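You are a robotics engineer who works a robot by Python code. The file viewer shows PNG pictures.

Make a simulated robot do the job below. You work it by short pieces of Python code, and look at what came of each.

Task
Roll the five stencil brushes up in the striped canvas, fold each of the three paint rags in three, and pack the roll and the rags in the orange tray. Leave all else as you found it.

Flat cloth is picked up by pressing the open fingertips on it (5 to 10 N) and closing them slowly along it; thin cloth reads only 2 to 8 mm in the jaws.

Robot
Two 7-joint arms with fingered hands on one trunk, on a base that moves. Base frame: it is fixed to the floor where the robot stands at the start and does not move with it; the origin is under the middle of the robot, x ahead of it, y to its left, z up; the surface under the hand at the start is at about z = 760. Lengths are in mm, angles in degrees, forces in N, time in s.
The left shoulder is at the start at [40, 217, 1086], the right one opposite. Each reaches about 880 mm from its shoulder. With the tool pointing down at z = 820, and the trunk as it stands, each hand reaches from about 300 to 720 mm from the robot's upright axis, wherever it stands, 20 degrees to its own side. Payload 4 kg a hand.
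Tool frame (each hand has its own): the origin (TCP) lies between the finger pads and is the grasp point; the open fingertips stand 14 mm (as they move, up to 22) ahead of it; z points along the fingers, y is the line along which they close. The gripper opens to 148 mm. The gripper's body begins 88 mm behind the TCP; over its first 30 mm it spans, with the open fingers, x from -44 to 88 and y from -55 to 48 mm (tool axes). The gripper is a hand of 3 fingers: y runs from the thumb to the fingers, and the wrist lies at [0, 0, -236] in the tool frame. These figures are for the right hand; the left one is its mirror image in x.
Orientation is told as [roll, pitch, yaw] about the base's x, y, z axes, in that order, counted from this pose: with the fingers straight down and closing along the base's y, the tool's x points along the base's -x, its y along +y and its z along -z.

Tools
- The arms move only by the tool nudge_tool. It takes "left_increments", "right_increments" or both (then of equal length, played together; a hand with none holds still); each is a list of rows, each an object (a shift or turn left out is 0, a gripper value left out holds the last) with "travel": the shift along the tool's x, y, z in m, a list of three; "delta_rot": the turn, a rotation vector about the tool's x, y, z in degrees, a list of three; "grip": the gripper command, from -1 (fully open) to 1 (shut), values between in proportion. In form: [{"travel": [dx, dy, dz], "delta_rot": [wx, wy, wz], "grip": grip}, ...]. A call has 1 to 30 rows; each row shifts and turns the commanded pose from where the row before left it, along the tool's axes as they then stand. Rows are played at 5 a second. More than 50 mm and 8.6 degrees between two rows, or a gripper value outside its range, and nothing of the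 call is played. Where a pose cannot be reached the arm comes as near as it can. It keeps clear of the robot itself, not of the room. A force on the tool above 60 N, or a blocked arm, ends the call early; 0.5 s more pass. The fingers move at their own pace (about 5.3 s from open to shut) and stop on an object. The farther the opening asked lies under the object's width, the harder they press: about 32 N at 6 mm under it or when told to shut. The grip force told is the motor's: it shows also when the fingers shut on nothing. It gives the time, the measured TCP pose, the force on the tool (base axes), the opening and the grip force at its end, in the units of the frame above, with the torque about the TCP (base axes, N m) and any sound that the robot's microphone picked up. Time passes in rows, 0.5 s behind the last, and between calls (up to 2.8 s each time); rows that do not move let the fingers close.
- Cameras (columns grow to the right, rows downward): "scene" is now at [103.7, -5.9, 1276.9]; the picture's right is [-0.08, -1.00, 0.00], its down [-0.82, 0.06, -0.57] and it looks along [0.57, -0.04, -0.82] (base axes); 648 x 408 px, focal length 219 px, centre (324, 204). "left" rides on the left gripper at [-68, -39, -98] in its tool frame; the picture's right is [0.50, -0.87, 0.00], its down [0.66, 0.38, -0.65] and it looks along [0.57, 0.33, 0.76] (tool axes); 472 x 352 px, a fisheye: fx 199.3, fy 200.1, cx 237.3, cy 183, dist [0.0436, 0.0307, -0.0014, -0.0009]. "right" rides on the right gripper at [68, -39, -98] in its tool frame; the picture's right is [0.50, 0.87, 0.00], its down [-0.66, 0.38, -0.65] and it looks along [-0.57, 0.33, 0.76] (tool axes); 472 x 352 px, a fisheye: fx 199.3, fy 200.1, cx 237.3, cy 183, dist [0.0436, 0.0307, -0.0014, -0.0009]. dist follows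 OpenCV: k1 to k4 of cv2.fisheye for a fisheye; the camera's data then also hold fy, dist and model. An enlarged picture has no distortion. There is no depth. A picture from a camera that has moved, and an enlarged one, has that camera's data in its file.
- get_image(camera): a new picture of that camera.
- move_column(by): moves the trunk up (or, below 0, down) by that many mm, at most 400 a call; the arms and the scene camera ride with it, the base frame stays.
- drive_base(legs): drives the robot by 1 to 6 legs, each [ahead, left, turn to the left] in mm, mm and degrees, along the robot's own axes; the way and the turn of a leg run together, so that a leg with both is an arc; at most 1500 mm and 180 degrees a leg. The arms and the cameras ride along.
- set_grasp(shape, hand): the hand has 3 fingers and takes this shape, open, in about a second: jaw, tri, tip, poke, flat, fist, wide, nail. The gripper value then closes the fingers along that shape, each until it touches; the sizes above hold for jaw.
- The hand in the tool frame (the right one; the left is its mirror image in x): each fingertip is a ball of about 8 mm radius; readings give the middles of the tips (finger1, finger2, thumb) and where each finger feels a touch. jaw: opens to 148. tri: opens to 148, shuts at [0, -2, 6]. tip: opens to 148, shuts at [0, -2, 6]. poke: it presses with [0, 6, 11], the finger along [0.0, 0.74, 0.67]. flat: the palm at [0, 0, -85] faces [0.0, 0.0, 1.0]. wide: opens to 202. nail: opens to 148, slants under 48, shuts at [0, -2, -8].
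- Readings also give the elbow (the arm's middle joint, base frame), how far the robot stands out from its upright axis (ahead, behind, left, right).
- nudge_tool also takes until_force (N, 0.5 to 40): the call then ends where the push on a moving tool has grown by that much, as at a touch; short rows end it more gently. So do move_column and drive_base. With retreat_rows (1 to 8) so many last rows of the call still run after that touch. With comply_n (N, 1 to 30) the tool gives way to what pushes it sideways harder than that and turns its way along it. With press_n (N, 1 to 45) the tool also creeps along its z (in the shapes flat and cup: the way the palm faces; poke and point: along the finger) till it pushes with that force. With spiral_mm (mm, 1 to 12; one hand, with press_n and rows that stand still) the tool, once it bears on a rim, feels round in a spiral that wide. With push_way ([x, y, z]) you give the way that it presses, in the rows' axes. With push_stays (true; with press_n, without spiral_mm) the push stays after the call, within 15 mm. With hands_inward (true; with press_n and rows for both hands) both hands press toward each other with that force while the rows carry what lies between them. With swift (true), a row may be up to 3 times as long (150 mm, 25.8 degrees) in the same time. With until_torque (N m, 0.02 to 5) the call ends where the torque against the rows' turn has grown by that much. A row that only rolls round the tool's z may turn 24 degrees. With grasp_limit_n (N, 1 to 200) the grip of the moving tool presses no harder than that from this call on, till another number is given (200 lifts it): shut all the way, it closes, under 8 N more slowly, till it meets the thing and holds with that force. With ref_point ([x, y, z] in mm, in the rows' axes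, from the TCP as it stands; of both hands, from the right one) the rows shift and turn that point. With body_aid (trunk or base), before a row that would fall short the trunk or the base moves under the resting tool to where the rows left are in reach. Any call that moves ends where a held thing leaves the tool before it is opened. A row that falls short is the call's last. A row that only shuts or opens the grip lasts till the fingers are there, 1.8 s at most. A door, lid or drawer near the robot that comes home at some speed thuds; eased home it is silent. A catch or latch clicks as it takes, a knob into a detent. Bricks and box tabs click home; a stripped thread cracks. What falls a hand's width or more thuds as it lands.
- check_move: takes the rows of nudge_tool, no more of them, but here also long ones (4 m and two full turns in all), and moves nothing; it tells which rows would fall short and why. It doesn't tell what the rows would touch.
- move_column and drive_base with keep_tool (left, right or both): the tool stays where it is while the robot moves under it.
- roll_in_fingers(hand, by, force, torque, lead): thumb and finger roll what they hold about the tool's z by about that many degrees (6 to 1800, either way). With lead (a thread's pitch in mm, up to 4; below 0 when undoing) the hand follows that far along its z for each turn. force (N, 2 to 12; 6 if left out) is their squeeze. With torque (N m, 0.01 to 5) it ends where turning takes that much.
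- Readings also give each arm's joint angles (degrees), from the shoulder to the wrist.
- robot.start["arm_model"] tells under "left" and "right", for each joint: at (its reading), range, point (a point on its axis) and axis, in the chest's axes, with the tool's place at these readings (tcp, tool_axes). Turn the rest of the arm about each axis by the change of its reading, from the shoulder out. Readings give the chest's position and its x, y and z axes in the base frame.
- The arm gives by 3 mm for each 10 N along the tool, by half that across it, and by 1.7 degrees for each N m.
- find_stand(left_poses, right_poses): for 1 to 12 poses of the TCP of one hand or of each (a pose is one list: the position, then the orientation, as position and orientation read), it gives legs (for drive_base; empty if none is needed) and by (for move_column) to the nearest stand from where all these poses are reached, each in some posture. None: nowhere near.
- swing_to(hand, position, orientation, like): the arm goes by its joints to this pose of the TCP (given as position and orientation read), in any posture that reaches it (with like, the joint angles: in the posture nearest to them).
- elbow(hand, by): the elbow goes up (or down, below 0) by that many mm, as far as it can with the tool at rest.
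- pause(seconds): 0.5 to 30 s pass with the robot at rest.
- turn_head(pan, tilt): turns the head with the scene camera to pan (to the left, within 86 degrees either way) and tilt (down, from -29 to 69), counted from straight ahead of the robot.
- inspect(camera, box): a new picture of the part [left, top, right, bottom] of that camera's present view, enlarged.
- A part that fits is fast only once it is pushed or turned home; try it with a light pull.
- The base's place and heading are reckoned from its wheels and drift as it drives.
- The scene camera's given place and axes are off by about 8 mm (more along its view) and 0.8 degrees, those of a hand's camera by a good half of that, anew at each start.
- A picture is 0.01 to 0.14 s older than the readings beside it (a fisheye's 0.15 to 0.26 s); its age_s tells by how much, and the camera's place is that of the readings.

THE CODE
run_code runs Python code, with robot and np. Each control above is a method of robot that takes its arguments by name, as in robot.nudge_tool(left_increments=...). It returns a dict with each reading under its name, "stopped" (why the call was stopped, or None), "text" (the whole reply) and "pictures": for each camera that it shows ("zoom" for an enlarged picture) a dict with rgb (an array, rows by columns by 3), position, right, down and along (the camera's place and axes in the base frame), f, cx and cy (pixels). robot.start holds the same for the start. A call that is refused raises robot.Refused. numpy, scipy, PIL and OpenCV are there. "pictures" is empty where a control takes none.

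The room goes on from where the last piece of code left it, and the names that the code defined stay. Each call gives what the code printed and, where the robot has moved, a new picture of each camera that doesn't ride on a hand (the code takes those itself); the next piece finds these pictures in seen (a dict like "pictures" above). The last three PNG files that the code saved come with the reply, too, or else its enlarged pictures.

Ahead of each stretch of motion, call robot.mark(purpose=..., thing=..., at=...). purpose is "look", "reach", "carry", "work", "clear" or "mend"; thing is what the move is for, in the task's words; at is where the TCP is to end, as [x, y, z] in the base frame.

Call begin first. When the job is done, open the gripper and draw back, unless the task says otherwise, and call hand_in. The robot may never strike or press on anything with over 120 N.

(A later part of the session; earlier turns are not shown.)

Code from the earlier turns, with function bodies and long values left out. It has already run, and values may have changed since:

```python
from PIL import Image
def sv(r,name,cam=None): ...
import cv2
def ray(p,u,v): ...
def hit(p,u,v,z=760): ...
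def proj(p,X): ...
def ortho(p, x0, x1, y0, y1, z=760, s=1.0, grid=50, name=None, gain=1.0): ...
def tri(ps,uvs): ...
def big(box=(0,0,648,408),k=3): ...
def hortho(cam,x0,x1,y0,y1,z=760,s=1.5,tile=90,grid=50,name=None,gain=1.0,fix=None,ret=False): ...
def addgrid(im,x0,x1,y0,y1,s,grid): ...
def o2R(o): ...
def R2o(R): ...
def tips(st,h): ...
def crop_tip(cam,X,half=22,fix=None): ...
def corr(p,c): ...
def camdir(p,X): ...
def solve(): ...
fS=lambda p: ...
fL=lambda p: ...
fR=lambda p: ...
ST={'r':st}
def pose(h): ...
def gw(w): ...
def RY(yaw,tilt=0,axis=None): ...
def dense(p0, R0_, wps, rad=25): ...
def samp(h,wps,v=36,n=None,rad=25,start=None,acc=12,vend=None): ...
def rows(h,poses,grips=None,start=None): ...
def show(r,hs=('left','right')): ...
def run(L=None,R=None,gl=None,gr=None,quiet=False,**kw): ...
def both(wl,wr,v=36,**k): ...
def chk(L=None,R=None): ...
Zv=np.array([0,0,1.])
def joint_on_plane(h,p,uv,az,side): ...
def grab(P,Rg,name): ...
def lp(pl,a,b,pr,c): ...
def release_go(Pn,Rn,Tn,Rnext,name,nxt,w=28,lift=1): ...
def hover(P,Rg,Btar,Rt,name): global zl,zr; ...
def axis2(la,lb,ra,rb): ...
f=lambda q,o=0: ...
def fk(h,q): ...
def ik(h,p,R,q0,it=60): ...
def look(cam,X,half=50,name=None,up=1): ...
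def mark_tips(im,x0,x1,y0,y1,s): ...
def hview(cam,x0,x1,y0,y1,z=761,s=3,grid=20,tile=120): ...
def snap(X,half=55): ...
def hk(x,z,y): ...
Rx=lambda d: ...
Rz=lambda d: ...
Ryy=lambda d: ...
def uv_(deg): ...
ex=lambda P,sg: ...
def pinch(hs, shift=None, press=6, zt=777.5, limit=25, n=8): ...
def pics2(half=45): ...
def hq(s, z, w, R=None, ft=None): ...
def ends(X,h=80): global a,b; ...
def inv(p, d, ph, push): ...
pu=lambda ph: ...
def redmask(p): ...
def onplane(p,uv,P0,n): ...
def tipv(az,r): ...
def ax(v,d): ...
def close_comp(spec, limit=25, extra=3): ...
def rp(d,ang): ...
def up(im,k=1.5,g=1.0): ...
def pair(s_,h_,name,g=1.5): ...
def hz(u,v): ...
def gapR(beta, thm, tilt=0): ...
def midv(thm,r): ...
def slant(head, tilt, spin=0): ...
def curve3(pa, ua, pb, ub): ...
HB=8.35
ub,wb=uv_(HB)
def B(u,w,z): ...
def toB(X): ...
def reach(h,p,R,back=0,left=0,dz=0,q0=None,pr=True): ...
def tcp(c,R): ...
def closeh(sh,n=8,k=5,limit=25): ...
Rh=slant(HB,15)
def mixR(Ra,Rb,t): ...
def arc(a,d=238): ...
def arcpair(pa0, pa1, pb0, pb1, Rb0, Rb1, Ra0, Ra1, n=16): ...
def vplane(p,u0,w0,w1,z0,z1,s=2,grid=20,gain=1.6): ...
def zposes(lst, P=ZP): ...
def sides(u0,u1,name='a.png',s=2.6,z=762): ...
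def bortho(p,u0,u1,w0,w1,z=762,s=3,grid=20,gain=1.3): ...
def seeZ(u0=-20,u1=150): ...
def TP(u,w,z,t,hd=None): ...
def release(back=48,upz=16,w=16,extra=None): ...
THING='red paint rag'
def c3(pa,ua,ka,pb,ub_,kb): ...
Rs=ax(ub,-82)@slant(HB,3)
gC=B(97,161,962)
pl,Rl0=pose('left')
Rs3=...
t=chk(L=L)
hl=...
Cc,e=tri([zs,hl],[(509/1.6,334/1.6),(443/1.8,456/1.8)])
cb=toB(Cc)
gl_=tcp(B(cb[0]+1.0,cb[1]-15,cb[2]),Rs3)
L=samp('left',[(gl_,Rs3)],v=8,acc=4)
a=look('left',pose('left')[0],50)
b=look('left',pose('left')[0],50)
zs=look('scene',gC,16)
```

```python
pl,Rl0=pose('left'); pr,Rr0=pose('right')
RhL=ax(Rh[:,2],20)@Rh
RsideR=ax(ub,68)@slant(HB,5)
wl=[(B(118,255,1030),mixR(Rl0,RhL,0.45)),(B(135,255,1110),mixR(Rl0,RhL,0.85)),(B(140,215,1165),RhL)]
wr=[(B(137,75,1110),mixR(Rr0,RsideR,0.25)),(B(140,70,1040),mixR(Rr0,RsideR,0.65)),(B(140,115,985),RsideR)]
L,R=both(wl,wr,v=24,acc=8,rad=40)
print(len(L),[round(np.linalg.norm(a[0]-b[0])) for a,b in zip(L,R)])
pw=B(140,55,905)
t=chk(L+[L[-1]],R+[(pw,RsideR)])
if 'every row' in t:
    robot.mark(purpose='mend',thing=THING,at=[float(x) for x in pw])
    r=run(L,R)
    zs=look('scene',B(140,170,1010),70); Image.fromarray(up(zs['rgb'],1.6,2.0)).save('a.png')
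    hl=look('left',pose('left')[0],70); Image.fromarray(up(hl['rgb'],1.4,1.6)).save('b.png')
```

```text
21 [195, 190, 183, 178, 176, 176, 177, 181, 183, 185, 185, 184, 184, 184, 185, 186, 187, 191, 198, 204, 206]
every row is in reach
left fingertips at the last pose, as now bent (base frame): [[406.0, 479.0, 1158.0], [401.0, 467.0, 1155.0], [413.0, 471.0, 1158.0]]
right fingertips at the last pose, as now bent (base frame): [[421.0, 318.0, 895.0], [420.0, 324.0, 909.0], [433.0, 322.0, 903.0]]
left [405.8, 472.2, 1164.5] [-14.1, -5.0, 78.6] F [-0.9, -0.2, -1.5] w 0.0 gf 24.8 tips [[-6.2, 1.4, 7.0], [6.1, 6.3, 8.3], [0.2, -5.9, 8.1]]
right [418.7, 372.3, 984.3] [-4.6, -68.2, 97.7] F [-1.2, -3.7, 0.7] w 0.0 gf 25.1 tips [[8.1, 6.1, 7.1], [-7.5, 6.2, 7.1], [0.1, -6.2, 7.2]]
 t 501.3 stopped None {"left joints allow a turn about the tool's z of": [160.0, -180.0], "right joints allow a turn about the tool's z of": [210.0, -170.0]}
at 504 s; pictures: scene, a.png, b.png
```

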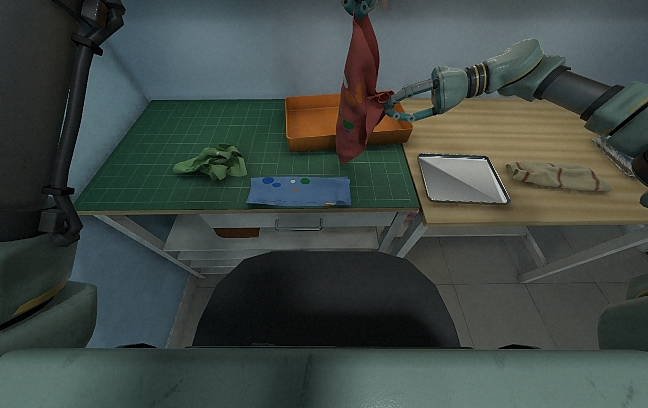

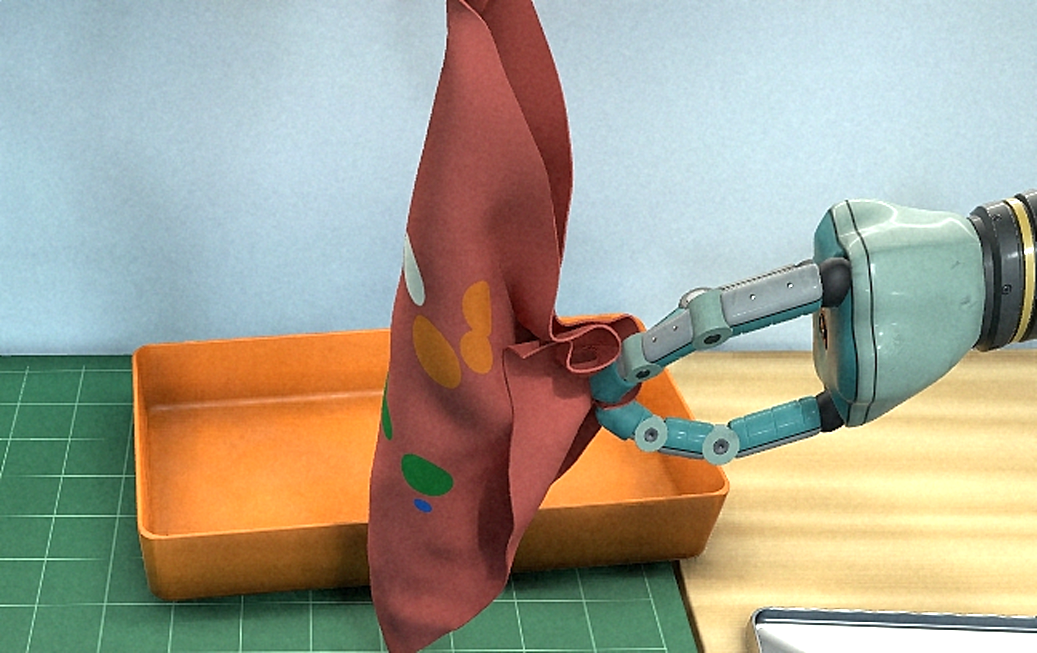

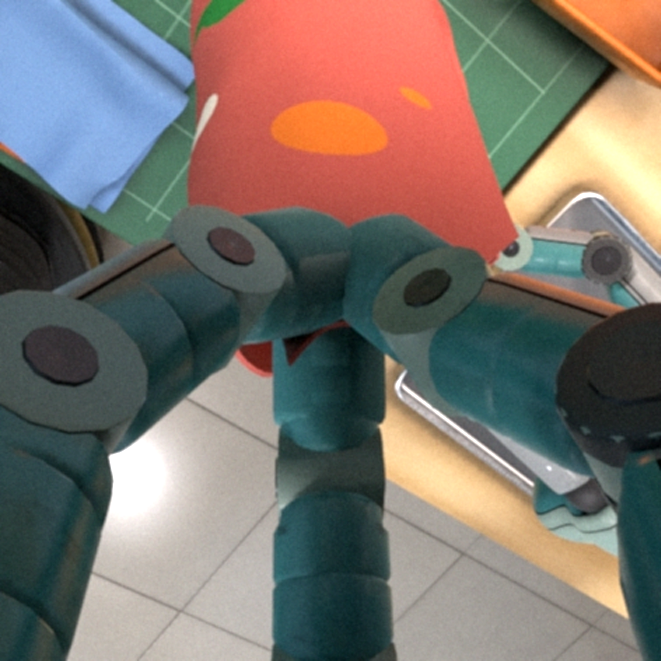

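```python
pr,Rr0=pose('right')
R=[(pr,Rr0)]*3+samp('right',[(pr-35*wb-8*Zv,Rr0),(pw,RsideR)],v=16,acc=5)+[(pw,RsideR)]*3
r=run(R=R,gr=gw(30))
zs=look('scene',B(140,190,960),80); Image.fromarray(up(zs['rgb'],2,2.0)).save('a.png')
hr=look('right',B(140,190,900),110); Image.fromarray(up(hr['rgb'],1.8,1.6)).save('b.png')
z3=look('scene',B(140,215,1135),22); Image.fromarray(up(z3['rgb'],1.4,2.0)).save('c.png')
```

```text
right [427.2, 315.3, 906.4] [-4.6, -68.0, 98.2] F [-2.0, -4.3, 0.7] w 30.8 gf 0.0 tips [[20.3, 12.4, 6.3], [-20.2, 11.7, 5.4], [0.4, -23.0, 6.0]]
 t 512.6 stopped None {'left_mean force': [-0.9, -0.09, -1.35], 'right_mean force': [-1.86, -3.47, 0.55], "right joints allow a turn about the tool's z of": [220.0, -150.0]}
at 517 s; pictures: scene, a.png, b.png, c.png
```

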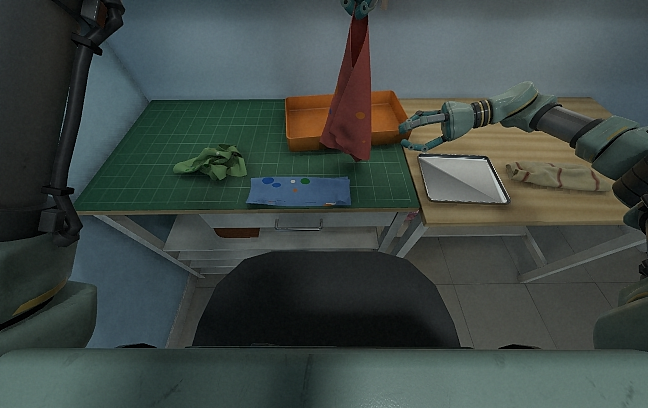

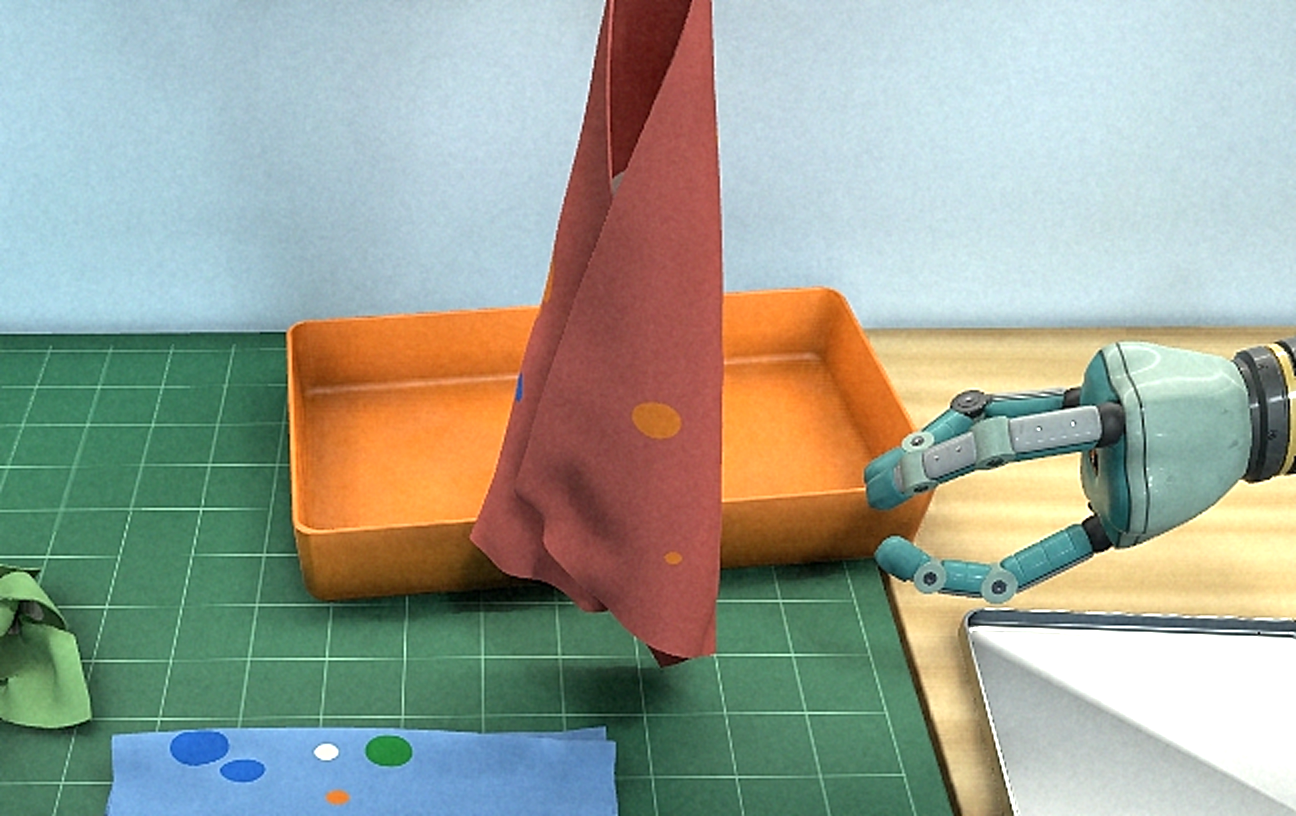

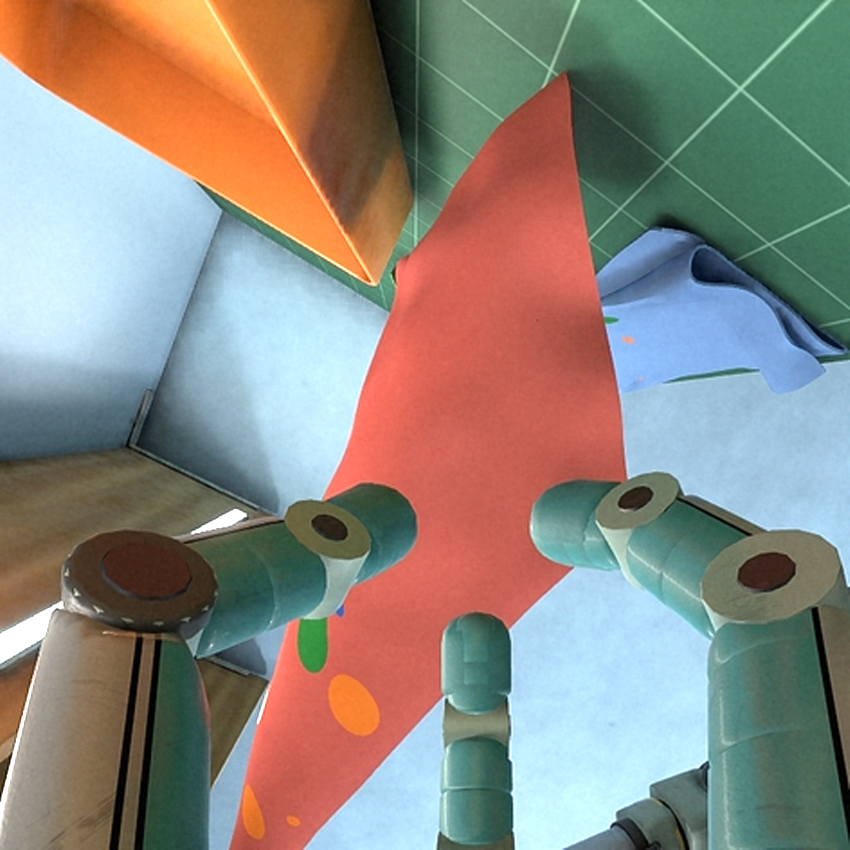

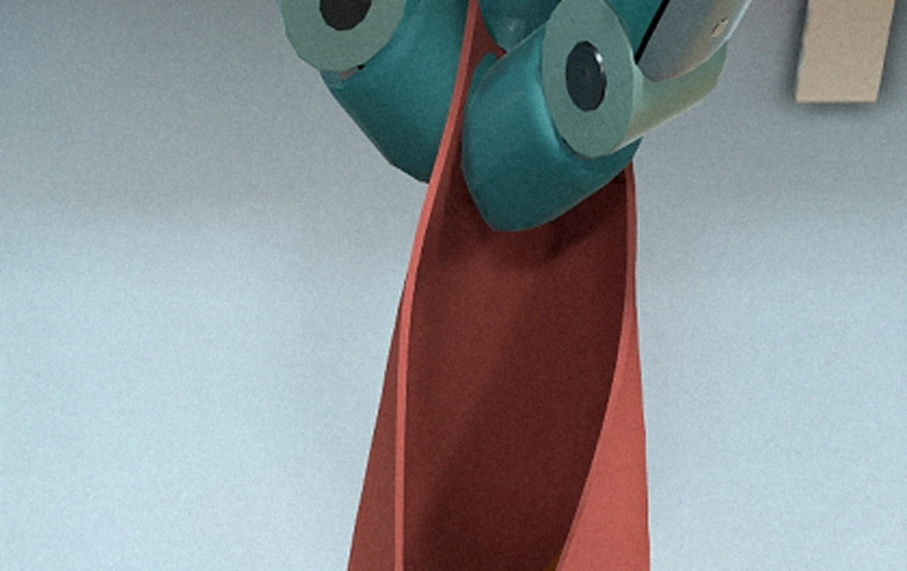

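```python
zs=fS(robot.inspect(camera='scene',box=[305,112,385,168])['pictures']['zoom']); Image.fromarray(up(zs['rgb'],1.8,2.1)).save('a.png')
hl=look('left',B(120,240,900),45); Image.fromarray(up(hl['rgb'],1.6,1.5)).save('b.png')
```

```text
at 518 s; pictures: a.png, b.png
```

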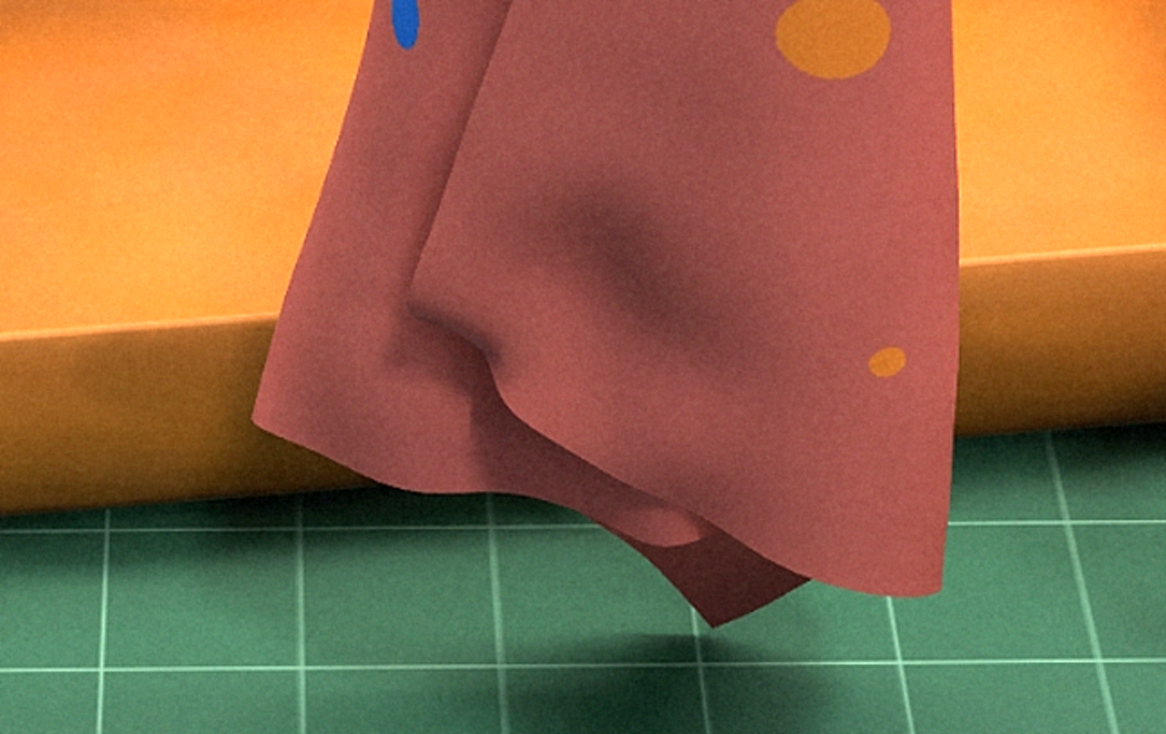

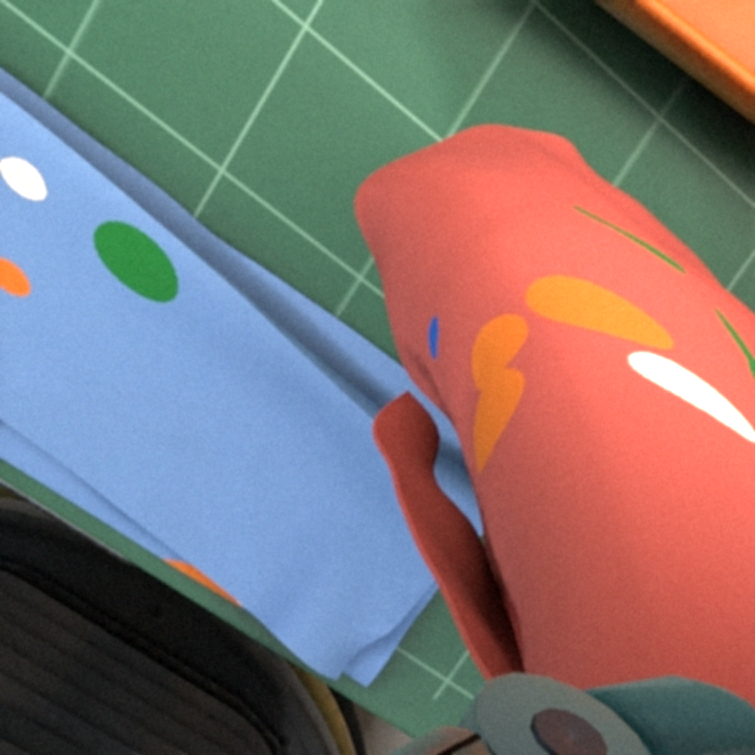

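```python
A2,e=tri([zs,hl],[(411/1.8,310/1.8),(408/1.6,392/1.6)]); print('A',toB(A2).round(1),e)
Eh=c3(zs,[(420,262),(450,170),(490,60)],1.8,hl,[(408,392),(380,415),(374,435),(395,490),(430,580),(480,670)],1.6)
Eb=c3(zs,[(450,327),(487,355),(515,412),(600,465)],1.8,hl,[(408,392),(428,412),(440,440),(436,480),(470,520),(490,570)],1.6)
X,e=tri([zs,hl],[(405/1.8,15/1.8),(434/1.6,338/1.6)]); print('blue spot',toB(X).round(1),e)
X,e=tri([zs,hl],[(253/1.8,420/1.8),(358/1.6,195/1.6)]); print('left fold',toB(X).round(1),e)
print(toB(pose('left')[0]))
```

```text
A [126.2 247.7 908.7] [array([ 4.3, -0.2]), array([-3.4, -2.7])]
[[116.0, 248.0, 928.0], [115.0, 243.0, 949.0], [114.0, 237.0, 972.0]]
[[125.0, 242.0, 905.0], [121.0, 234.0, 902.0], [112.0, 229.0, 895.0], [105.0, 212.0, 888.0]]
blue spot [144.9 250.9 960.4] [array([ 0.7, -0.1]), array([-0.7, -0.6])]
left fold [152.5 280.6 858.6] [array([1.9, 0. ]), array([-1.6, -1.4])]
[ 141.41294595  214.94257075 1164.6       ]
at 518 s; pictures: none, as the robot has not moved
```

```python
pl,Rl0=pose('left')
Rt=ax(Rl0[:,2],-140)@Rl0
n=20; k=np.arange(n)+0.5; w_=np.sin(np.pi*k/n)**0.8; s=np.cumsum(w_)/w_.sum()
L=[(pl,ax(Rl0[:,2],-140*x)@Rl0) for x in s]+[(pl,Rt)]*4
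t=chk(L=L)
if 'every row' in t:
    robot.mark(purpose='work',thing=THING,at=[float(x) for x in pl])
    r=run(L=L)
    zs=look('scene',B(145,200,890),36); Image.fromarray(up(zs['rgb'],1.8,2.1)).save('a.png')
    hr=look('right',B(145,195,905),65); Image.fromarray(up(hr['rgb'],1.8,1.6)).save('b.png')
    hl=look('left',B(145,200,900),50); Image.fromarray(up(hl['rgb'],1.6,1.5)).save('c.png')
```

```text
every row is in reach
left fingertips at the last pose, as now bent (base frame): [[403.0, 468.0, 1157.0], [415.0, 471.0, 1159.0], [404.0, 477.0, 1156.0]]
left [405.5, 472.0, 1164.4] [7.4, 12.8, -141.1] F [0.1, 0.0, -1.2] w 0.0 gf 25.2 tips [[-1.2, -14.8, -0.5], [-21.0, 5.6, -5.0], [-0.2, 15.4, -2.9]]
 t 523.1 stopped None {'left_mean force': [-0.22, -0.02, -1.32], 'right_mean force': [-2.13, -2.96, 0.47], "left joints allow a turn about the tool's z of": [300.0, -40.0]}
at 528 s; pictures: scene, a.png, b.png, c.png
```

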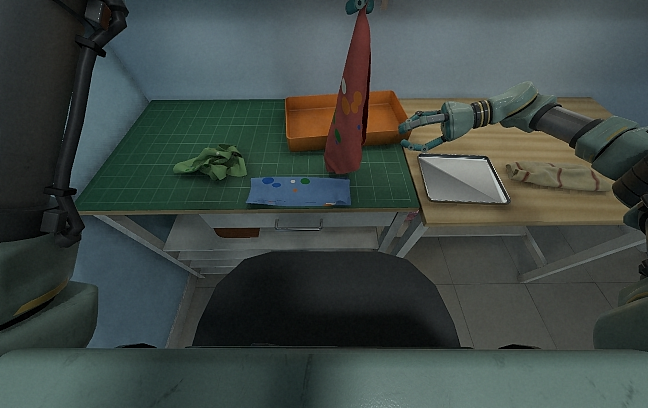

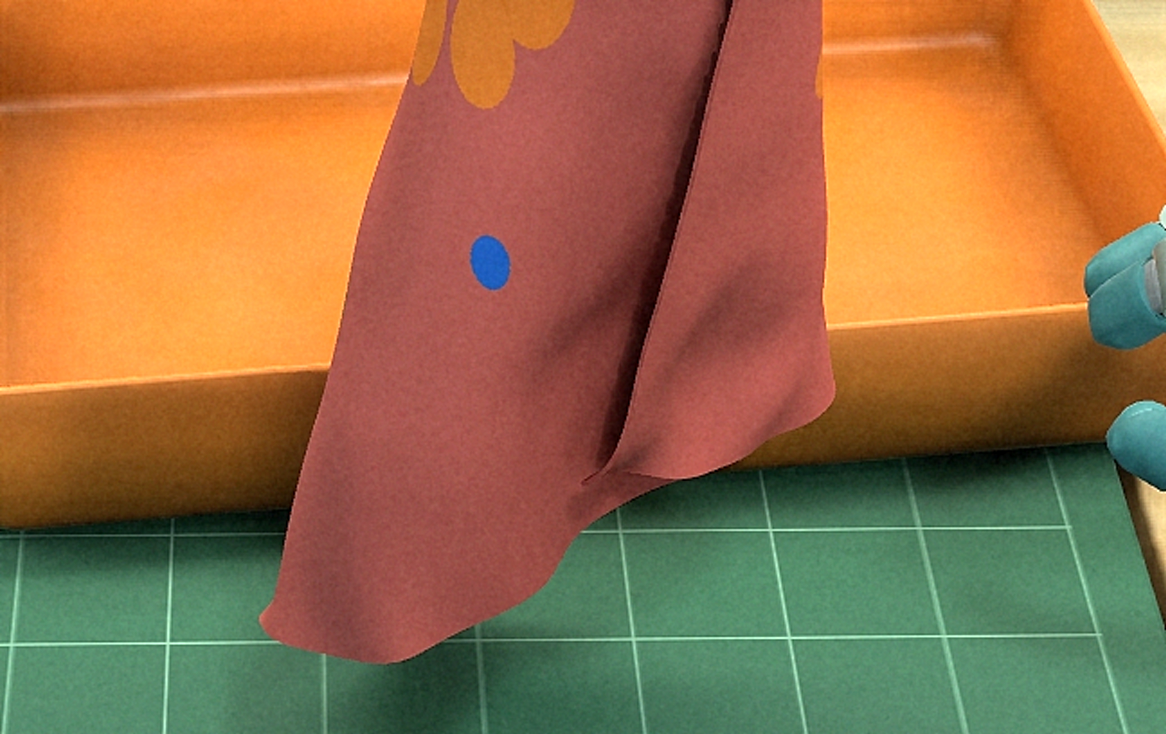

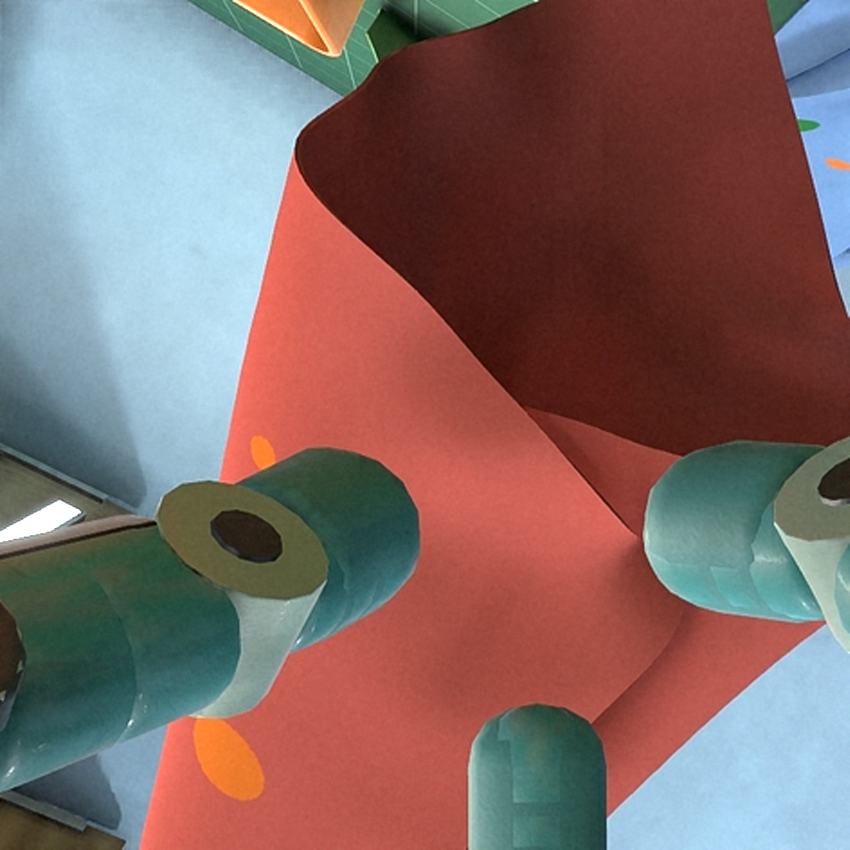

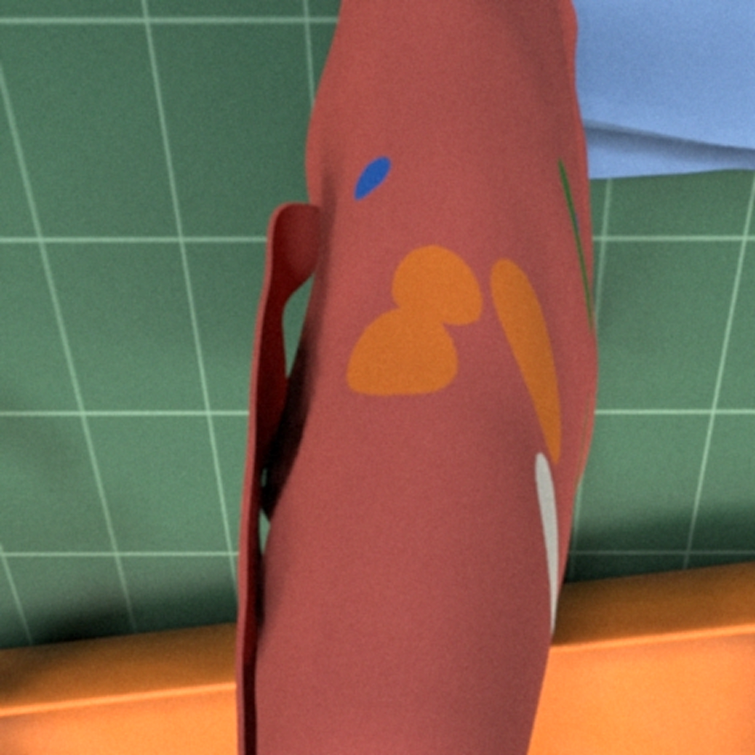

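```python
z3=look('scene',B(140,215,1150),22); Image.fromarray(up(z3['rgb'],1.6,2.0)).save('a.png')
a=look('left',pose('left')[0],70); Image.fromarray(up(a['rgb'],1.6,1.6)).save('b.png')
b=look('right',B(140,215,1150),25); Image.fromarray(up(b['rgb'],1.6,1.6)).save('c.png')
print(ST['r']['text'])
```

```text
time_s: 523.1
left_position: [405.5, 472.0, 1164.4]
left_orientation: [7.4, 12.8, -141.1]
left_contact_force: [0.1, 0.0, -1.2]
left_mean force: [-0.22, -0.02, -1.32]
left_wrist_torque: [0.01, -0.01, 0.01]
left_width: 0.0
left_gripper_force: 25.2
left_shape: jaw
left_fingertips: [[-1.2, -14.8, -0.5], [-21.0, 5.6, -5.0], [-0.2, 15.4, -2.9]]
left_joint angles: [129.8, -8.8, -111.9, 41.9, -92.1, 113.1, 129.8]
left_elbow: [123.0, 622.0, 1314.0]
right_position: [427.0, 315.7, 906.1]
right_orientation: [-4.6, -68.0, 98.2]
right_contact_force: [-2.5, -2.8, 0.4]
right_mean force: [-2.13, -2.96, 0.47]
right_wrist_torque: [0.18, -0.17, -0.38]
right_width: 30.8
right_gripper_force: 0.1
right_shape: jaw
right_fingertips: [[20.3, 12.4, 6.3], [-20.2, 11.7, 5.4], [0.4, -23.0, 6.0]]
right_joint angles: [80.9, 50.9, -92.4, 68.3, -43.0, 77.2, -26.2]
right_elbow: [175.0, 9.0, 1052.0]
left joints allow a turn about the tool's z of: [300.0, -40.0]
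trunk travel left (down, up): [-264.0, 242.0]
robot x, y, heading: [-177.8, 448.7, 7.9]
stands out: [640.0, 280.0, 280.0, 550.0]
chest position: [-171.7, 445.2, 1093.1]
chest axes: [[0.9908, 0.1351, -0.0049], [-0.1351, 0.9908, 0.0021], [0.0051, -0.0014, 1.0]]
head pan, tilt: [-0.1, 56.0]
at 534 s; pictures: a.png, b.png, c.png
```

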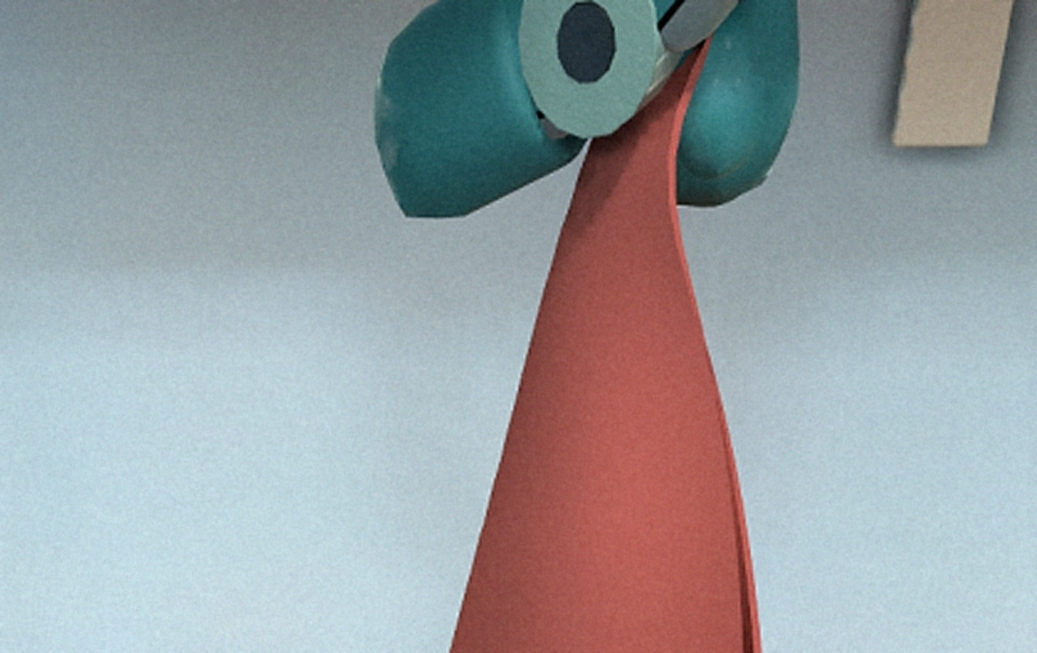

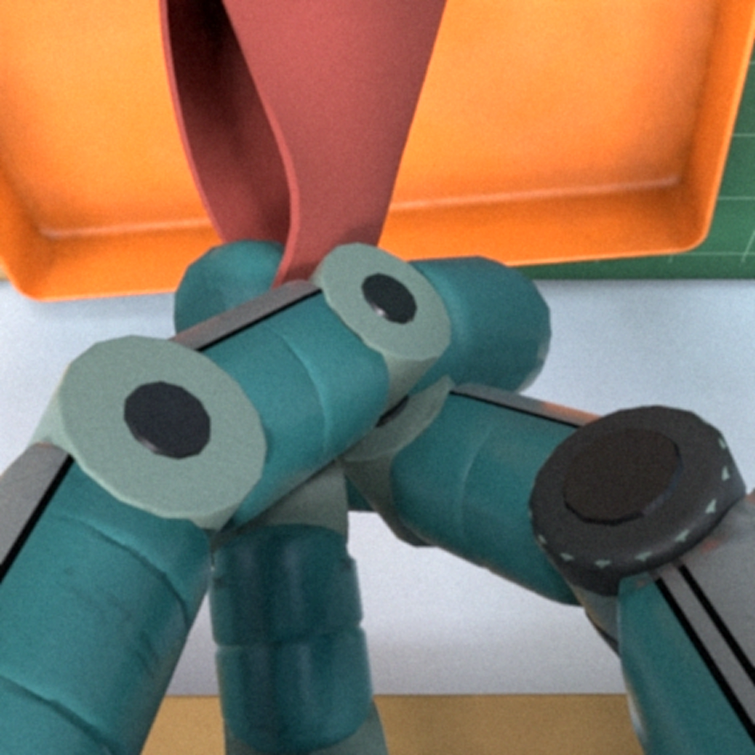

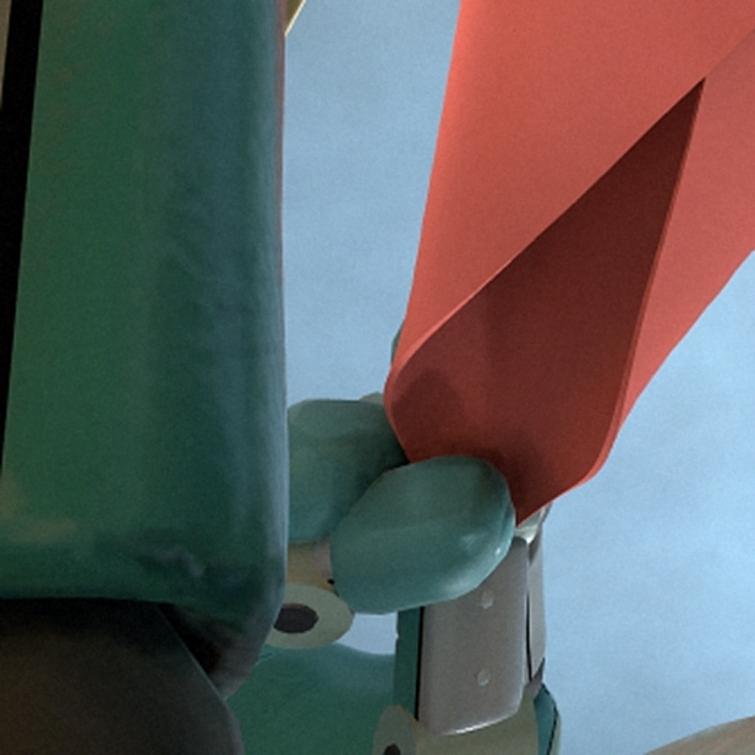

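```python
zs=look('scene',B(120,205,900),30); hl=look('left',B(110,205,910),32)
Image.fromarray(up(zs['rgb'],1.8,2.1)).save('a.png'); Image.fromarray(up(hl['rgb'],1.6,1.7)).save('b.png')
def sideR(hd,t=68,spin=0):
    # right hand pointing along bench heading hd, t deg from vertical, thumb on the right-hand side of the pointing direction
    R=ax(Zv,hd-90)@ax(ub,t)@slant(HB,0); return ax(R[:,2],spin)@R if spin else R
for hd in (20,35,50,65):
    for t in (55,70,85):
        q,ep,er=reach('right',B(105,185,915)-35*sideR(hd,t)[:,2],sideR(hd,t),pr=False); print(hd,t,round(ep,1),q.round())
```

```text
20 55 0.0 [ 115.   34. -127.  137.   45.  -74.   40.]
20 70 0.0 [ 71.  44. -89. 141.  31. -92.  20.]
20 85 0.0 [ 36.  41. -62. 138.   1. -75.  -2.]
35 55 0.0 [ 117.   43. -131.  132.   34.  -46.   17.]
35 70 0.0 [  83.   55. -101.  135.   18.  -54.    8.]
35 85 0.0 [ 50.  55. -76. 132.  -8. -45.   4.]
50 55 0.1 [  64.   51.  -60.  123. -132.   63.   92.]
50 70 0.0 [  94.   58. -114.  125.    5.  -19.    0.]
50 85 0.0 [ 53.  59. -75. 121. -19. -11.   2.]
65 55 0.0 [ 88.  55. -92. 111. -88.  39.  63.]
65 70 0.0 [  92.   58. -110.  111.  -26.   13.   10.]
65 85 0.0 [ 58.  58. -75. 107. -18.  21. -14.]
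at 539 s; pictures: a.png, b.png
```

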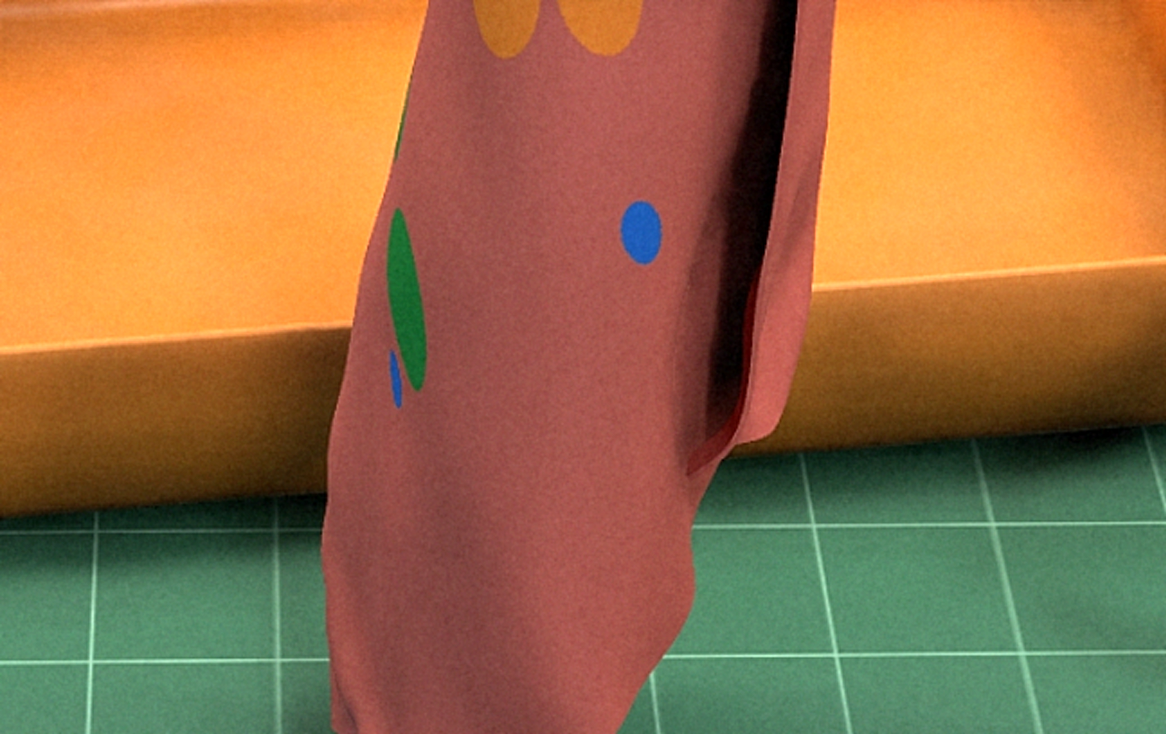

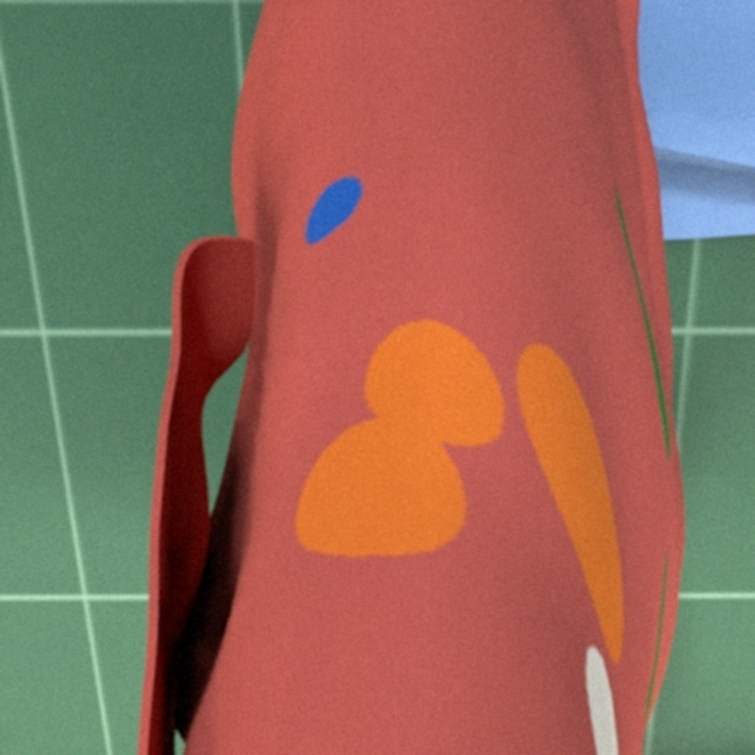

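```python
ims=[]
for i in range(8):
    o_=robot.inspect(camera='scene',box=[305,70,400,190]); z=o_['pictures']['zoom']
    ims.append(cv2.resize(z['rgb'],(240,int(240*z['rgb'].shape[0]/z['rgb'].shape[1]))))
    print([k for k in o_.keys()][:6], o_.get('time_s'))
Image.fromarray(up(np.vstack([np.hstack(ims[:4]),np.hstack(ims[4:])]),1.3,2.0)).save('a.png')
```

```text
['stopped', 'text', '3.40 times; it has an f, cx and cy of its own', 'pictures'] None
['stopped', 'text', '3.40 times; it has an f, cx and cy of its own', 'pictures'] None
['stopped', 'text', '3.40 times; it has an f, cx and cy of its own', 'pictures'] None
['stopped', 'text', '3.40 times; it has an f, cx and cy of its own', 'pictures'] None
['stopped', 'text', '3.40 times; it has an f, cx and cy of its own', 'pictures'] None
['stopped', 'text', '3.40 times; it has an f, cx and cy of its own', 'pictures'] None
['stopped', 'text', '3.40 times; it has an f, cx and cy of its own', 'pictures'] None
['stopped', 'text', '3.40 times; it has an f, cx and cy of its own', 'pictures'] None
at 546 s; pictures: a.png
```

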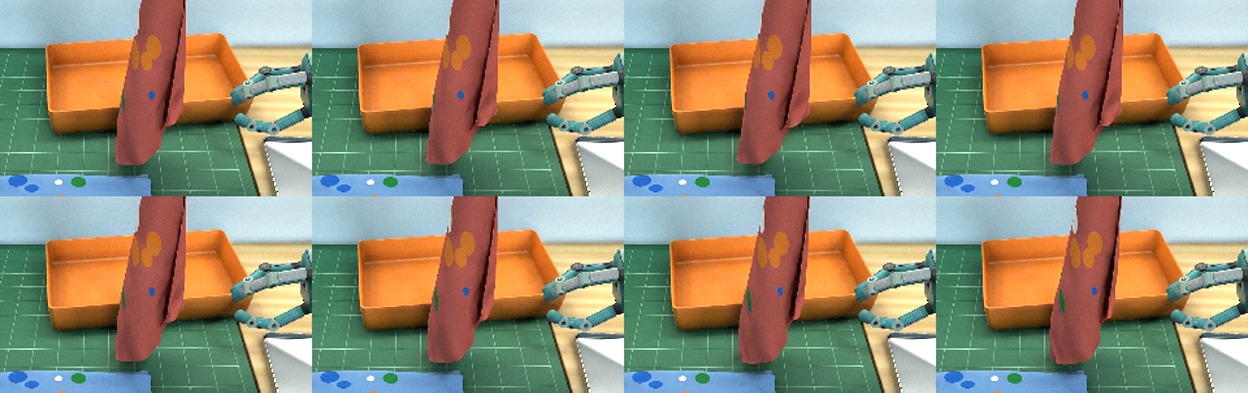

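```python
pl,Rl0=pose('left')
Rt=ax(Rl0[:,2],-35)@Rl0
p1=pl+10*ub+15*wb
L=samp('left',[(p1,Rt)],n=10)+[(p1,Rt)]*6
L+=samp('left',[(p1-38*Zv,Rt)],n=6,start=L[-1])+[(p1-38*Zv,Rt)]*4
t=chk(L=L)
if 'every row' in t:
    r=run(L=L)
    zs=look('scene',B(140,210,870),42); hl=look('left',B(135,205,880),40); hr=look('right',B(135,205,880),80)
    Image.fromarray(up(zs['rgb'],1.8,2.1)).save('a.png'); Image.fromarray(up(hl['rgb'],1.6,1.7)).save('b.png'); Image.fromarray(up(hr['rgb'],1.6,1.6)).save('c.png')
```

```text
every row is in reach
left fingertips at the last pose, as now bent (base frame): [[399.0, 493.0, 1123.0], [411.0, 466.0, 1131.0], [425.0, 484.0, 1132.0]]
left [412.7, 488.6, 1125.9] [13.6, 6.1, -106.2] F [-0.4, -0.7, -0.7] w 0.0 gf 24.4 tips [[-0.1, -14.7, 0.7], [-22.1, 6.0, -5.7], [0.2, 14.3, -2.5]]
 t 553.8 stopped None {'left_mean force': [-0.5, -0.15, -1.0], 'right_mean force': [-2.23, -3.01, 0.55], "left joints allow a turn about the tool's z of": [340.0, 0.0]}
at 558 s; pictures: scene, a.png, b.png, c.png
```

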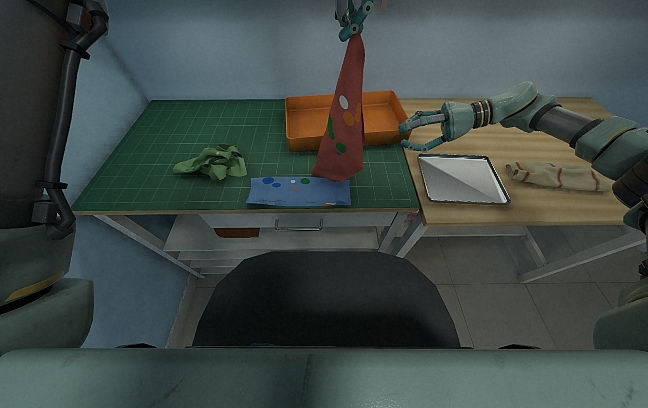

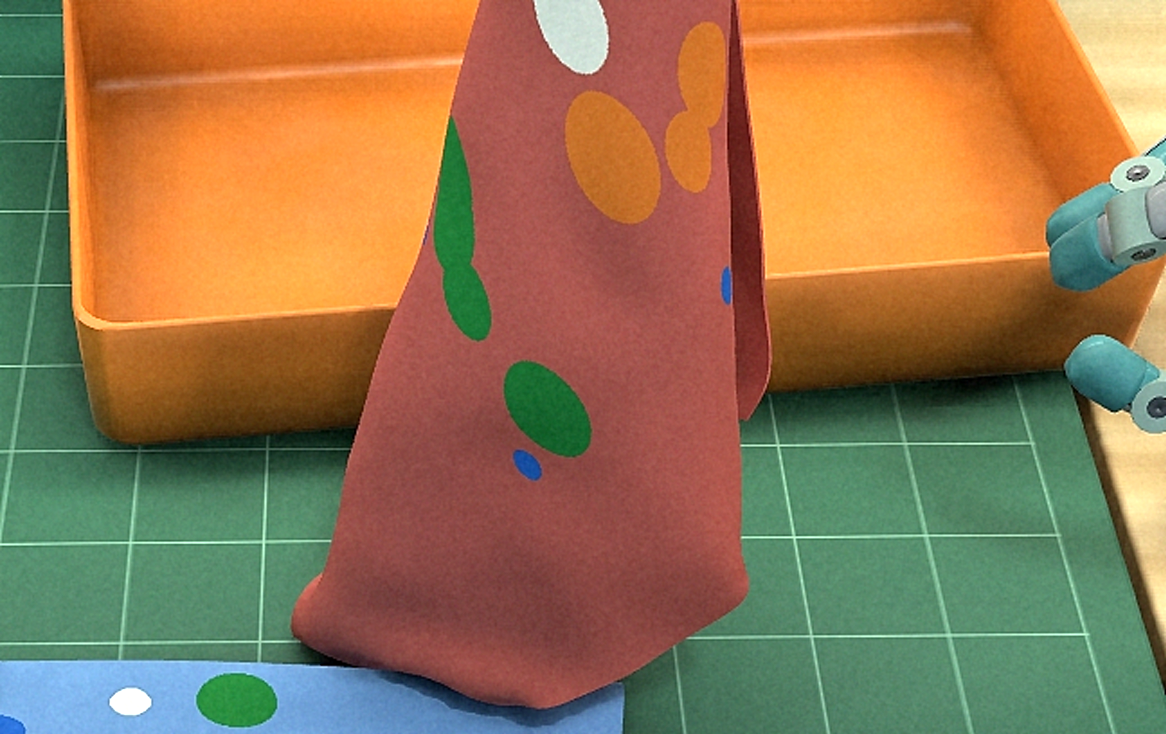

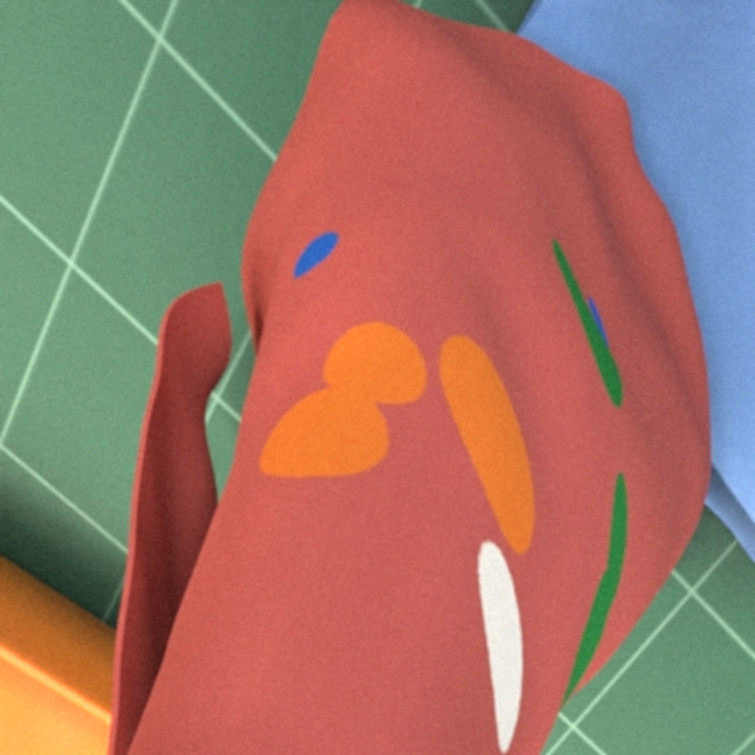

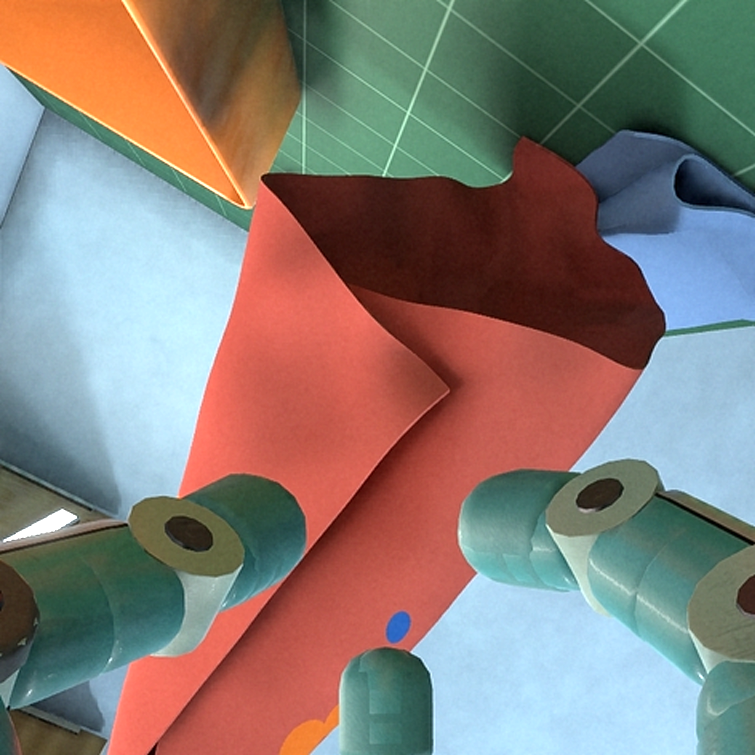

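```python
A2,e=tri([zs,hl,hr],[(748/1.8,421/1.8),(220/1.6,283/1.6),(450/1.6,392/1.6)]); print('A',toB(A2).round(1),e)
Eh=c3(hr,[(420,417),(390,450),(340,512),(250,620)],1.6,hl,[(220,283),(180,295),(162,325),(155,400),(138,500),(125,600),(112,750)],1.6)
Eb=c3(hr,[(425,368),(395,338),(365,305),(330,265)],1.6,hl,[(220,283),(230,330),(228,362),(207,400),(206,430),(216,490),(218,560)],1.6)
X,e=tri([zs,hl,hr],[(728/1.8,285/1.8),(316/1.6,254/1.6),(398/1.6,627/1.6)]); print('blue spot',toB(X).round(1),e)
X,e=tri([zs,hr],[(747/1.8,597/1.8),(643/1.6,369/1.6)]); print('inner fold bottom',toB(X).round(1),e)
Ei=c3(hr,[(440,305),(500,320),(570,340)],1.6,hl,[(260,350),(246,300),(244,255),(275,160),(335,10)],1.6)
```

```text
A [132.  162.4 860.9] [array([-5.6, -5.4]), array([  0.1, -25.9]), array([-4.2, -5. ])]
[[134.0, 166.0, 872.0], [136.0, 164.0, 884.0], [141.0, 163.0, 906.0], [149.0, 173.0, 951.0]]
[[138.0, 166.0, 859.0], [149.0, 174.0, 856.0], [160.0, 176.0, 852.0], [174.0, 186.0, 847.0]]
blue spot [106.5 179.2 932.1] [array([-2.1, -3.4]), array([  2.4, -20.1]), array([-3.1, -3.2])]
inner fold bottom [ 83.1 160.4 828.8] [array([-0.5, -1.1]), array([ 1.6, -0.3])]
[[142.0, 174.0, 842.0], [126.0, 165.0, 838.0], [106.0, 162.0, 833.0]]
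at 558 s; pictures: none, as the robot has not moved
```

```python
Rg=sideR(62,60)
pc=B(112,130,897)
R=samp('right',[(tcp(pc,Rg),Rg)],v=16,acc=6)
print(np.array([toB(tcp(pc,Rg)+Rg@tipv(a_,23)) for a_ in (30,150,-90)]).round())
t=chk(R=R)
if 'every row' in t:
    robot.mark(purpose='reach',thing=THING,at=[float(x) for x in B(148,169,875)])
    r=run(R=R)
    zs=look('scene',B(130,165,880),22); hl=look('left',B(130,165,880),28); hr=look('right',B(135,165,880),70)
    Image.fromarray(up(zs['rgb'],1.8,2.1)).save('a.png'); Image.fromarray(up(hl['rgb'],1.6,1.7)).save('b.png'); Image.fromarray(up(hr['rgb'],1.8,1.6)).save('c.png')
```

```text
[[ 97. 127. 880.]
 [107. 144. 914.]
 [132. 119. 897.]]
every row is in reach
right fingertips at the last pose, as now bent (base frame): [[375.0, 378.0, 879.0], [381.0, 397.0, 914.0], [411.0, 376.0, 897.0]]
right [388.0, 378.8, 900.1] [-0.4, -60.3, 70.6] F [-1.7, -3.8, 1.6] w 30.8 gf 0.0 tips [[20.3, 12.4, 6.3], [-20.2, 11.7, 5.4], [0.4, -23.0, 6.0]]
 t 562.5 stopped None {"right joints allow a turn about the tool's z of": [220.0, -220.0]}
at 566 s; pictures: scene, a.png, b.png, c.png
```

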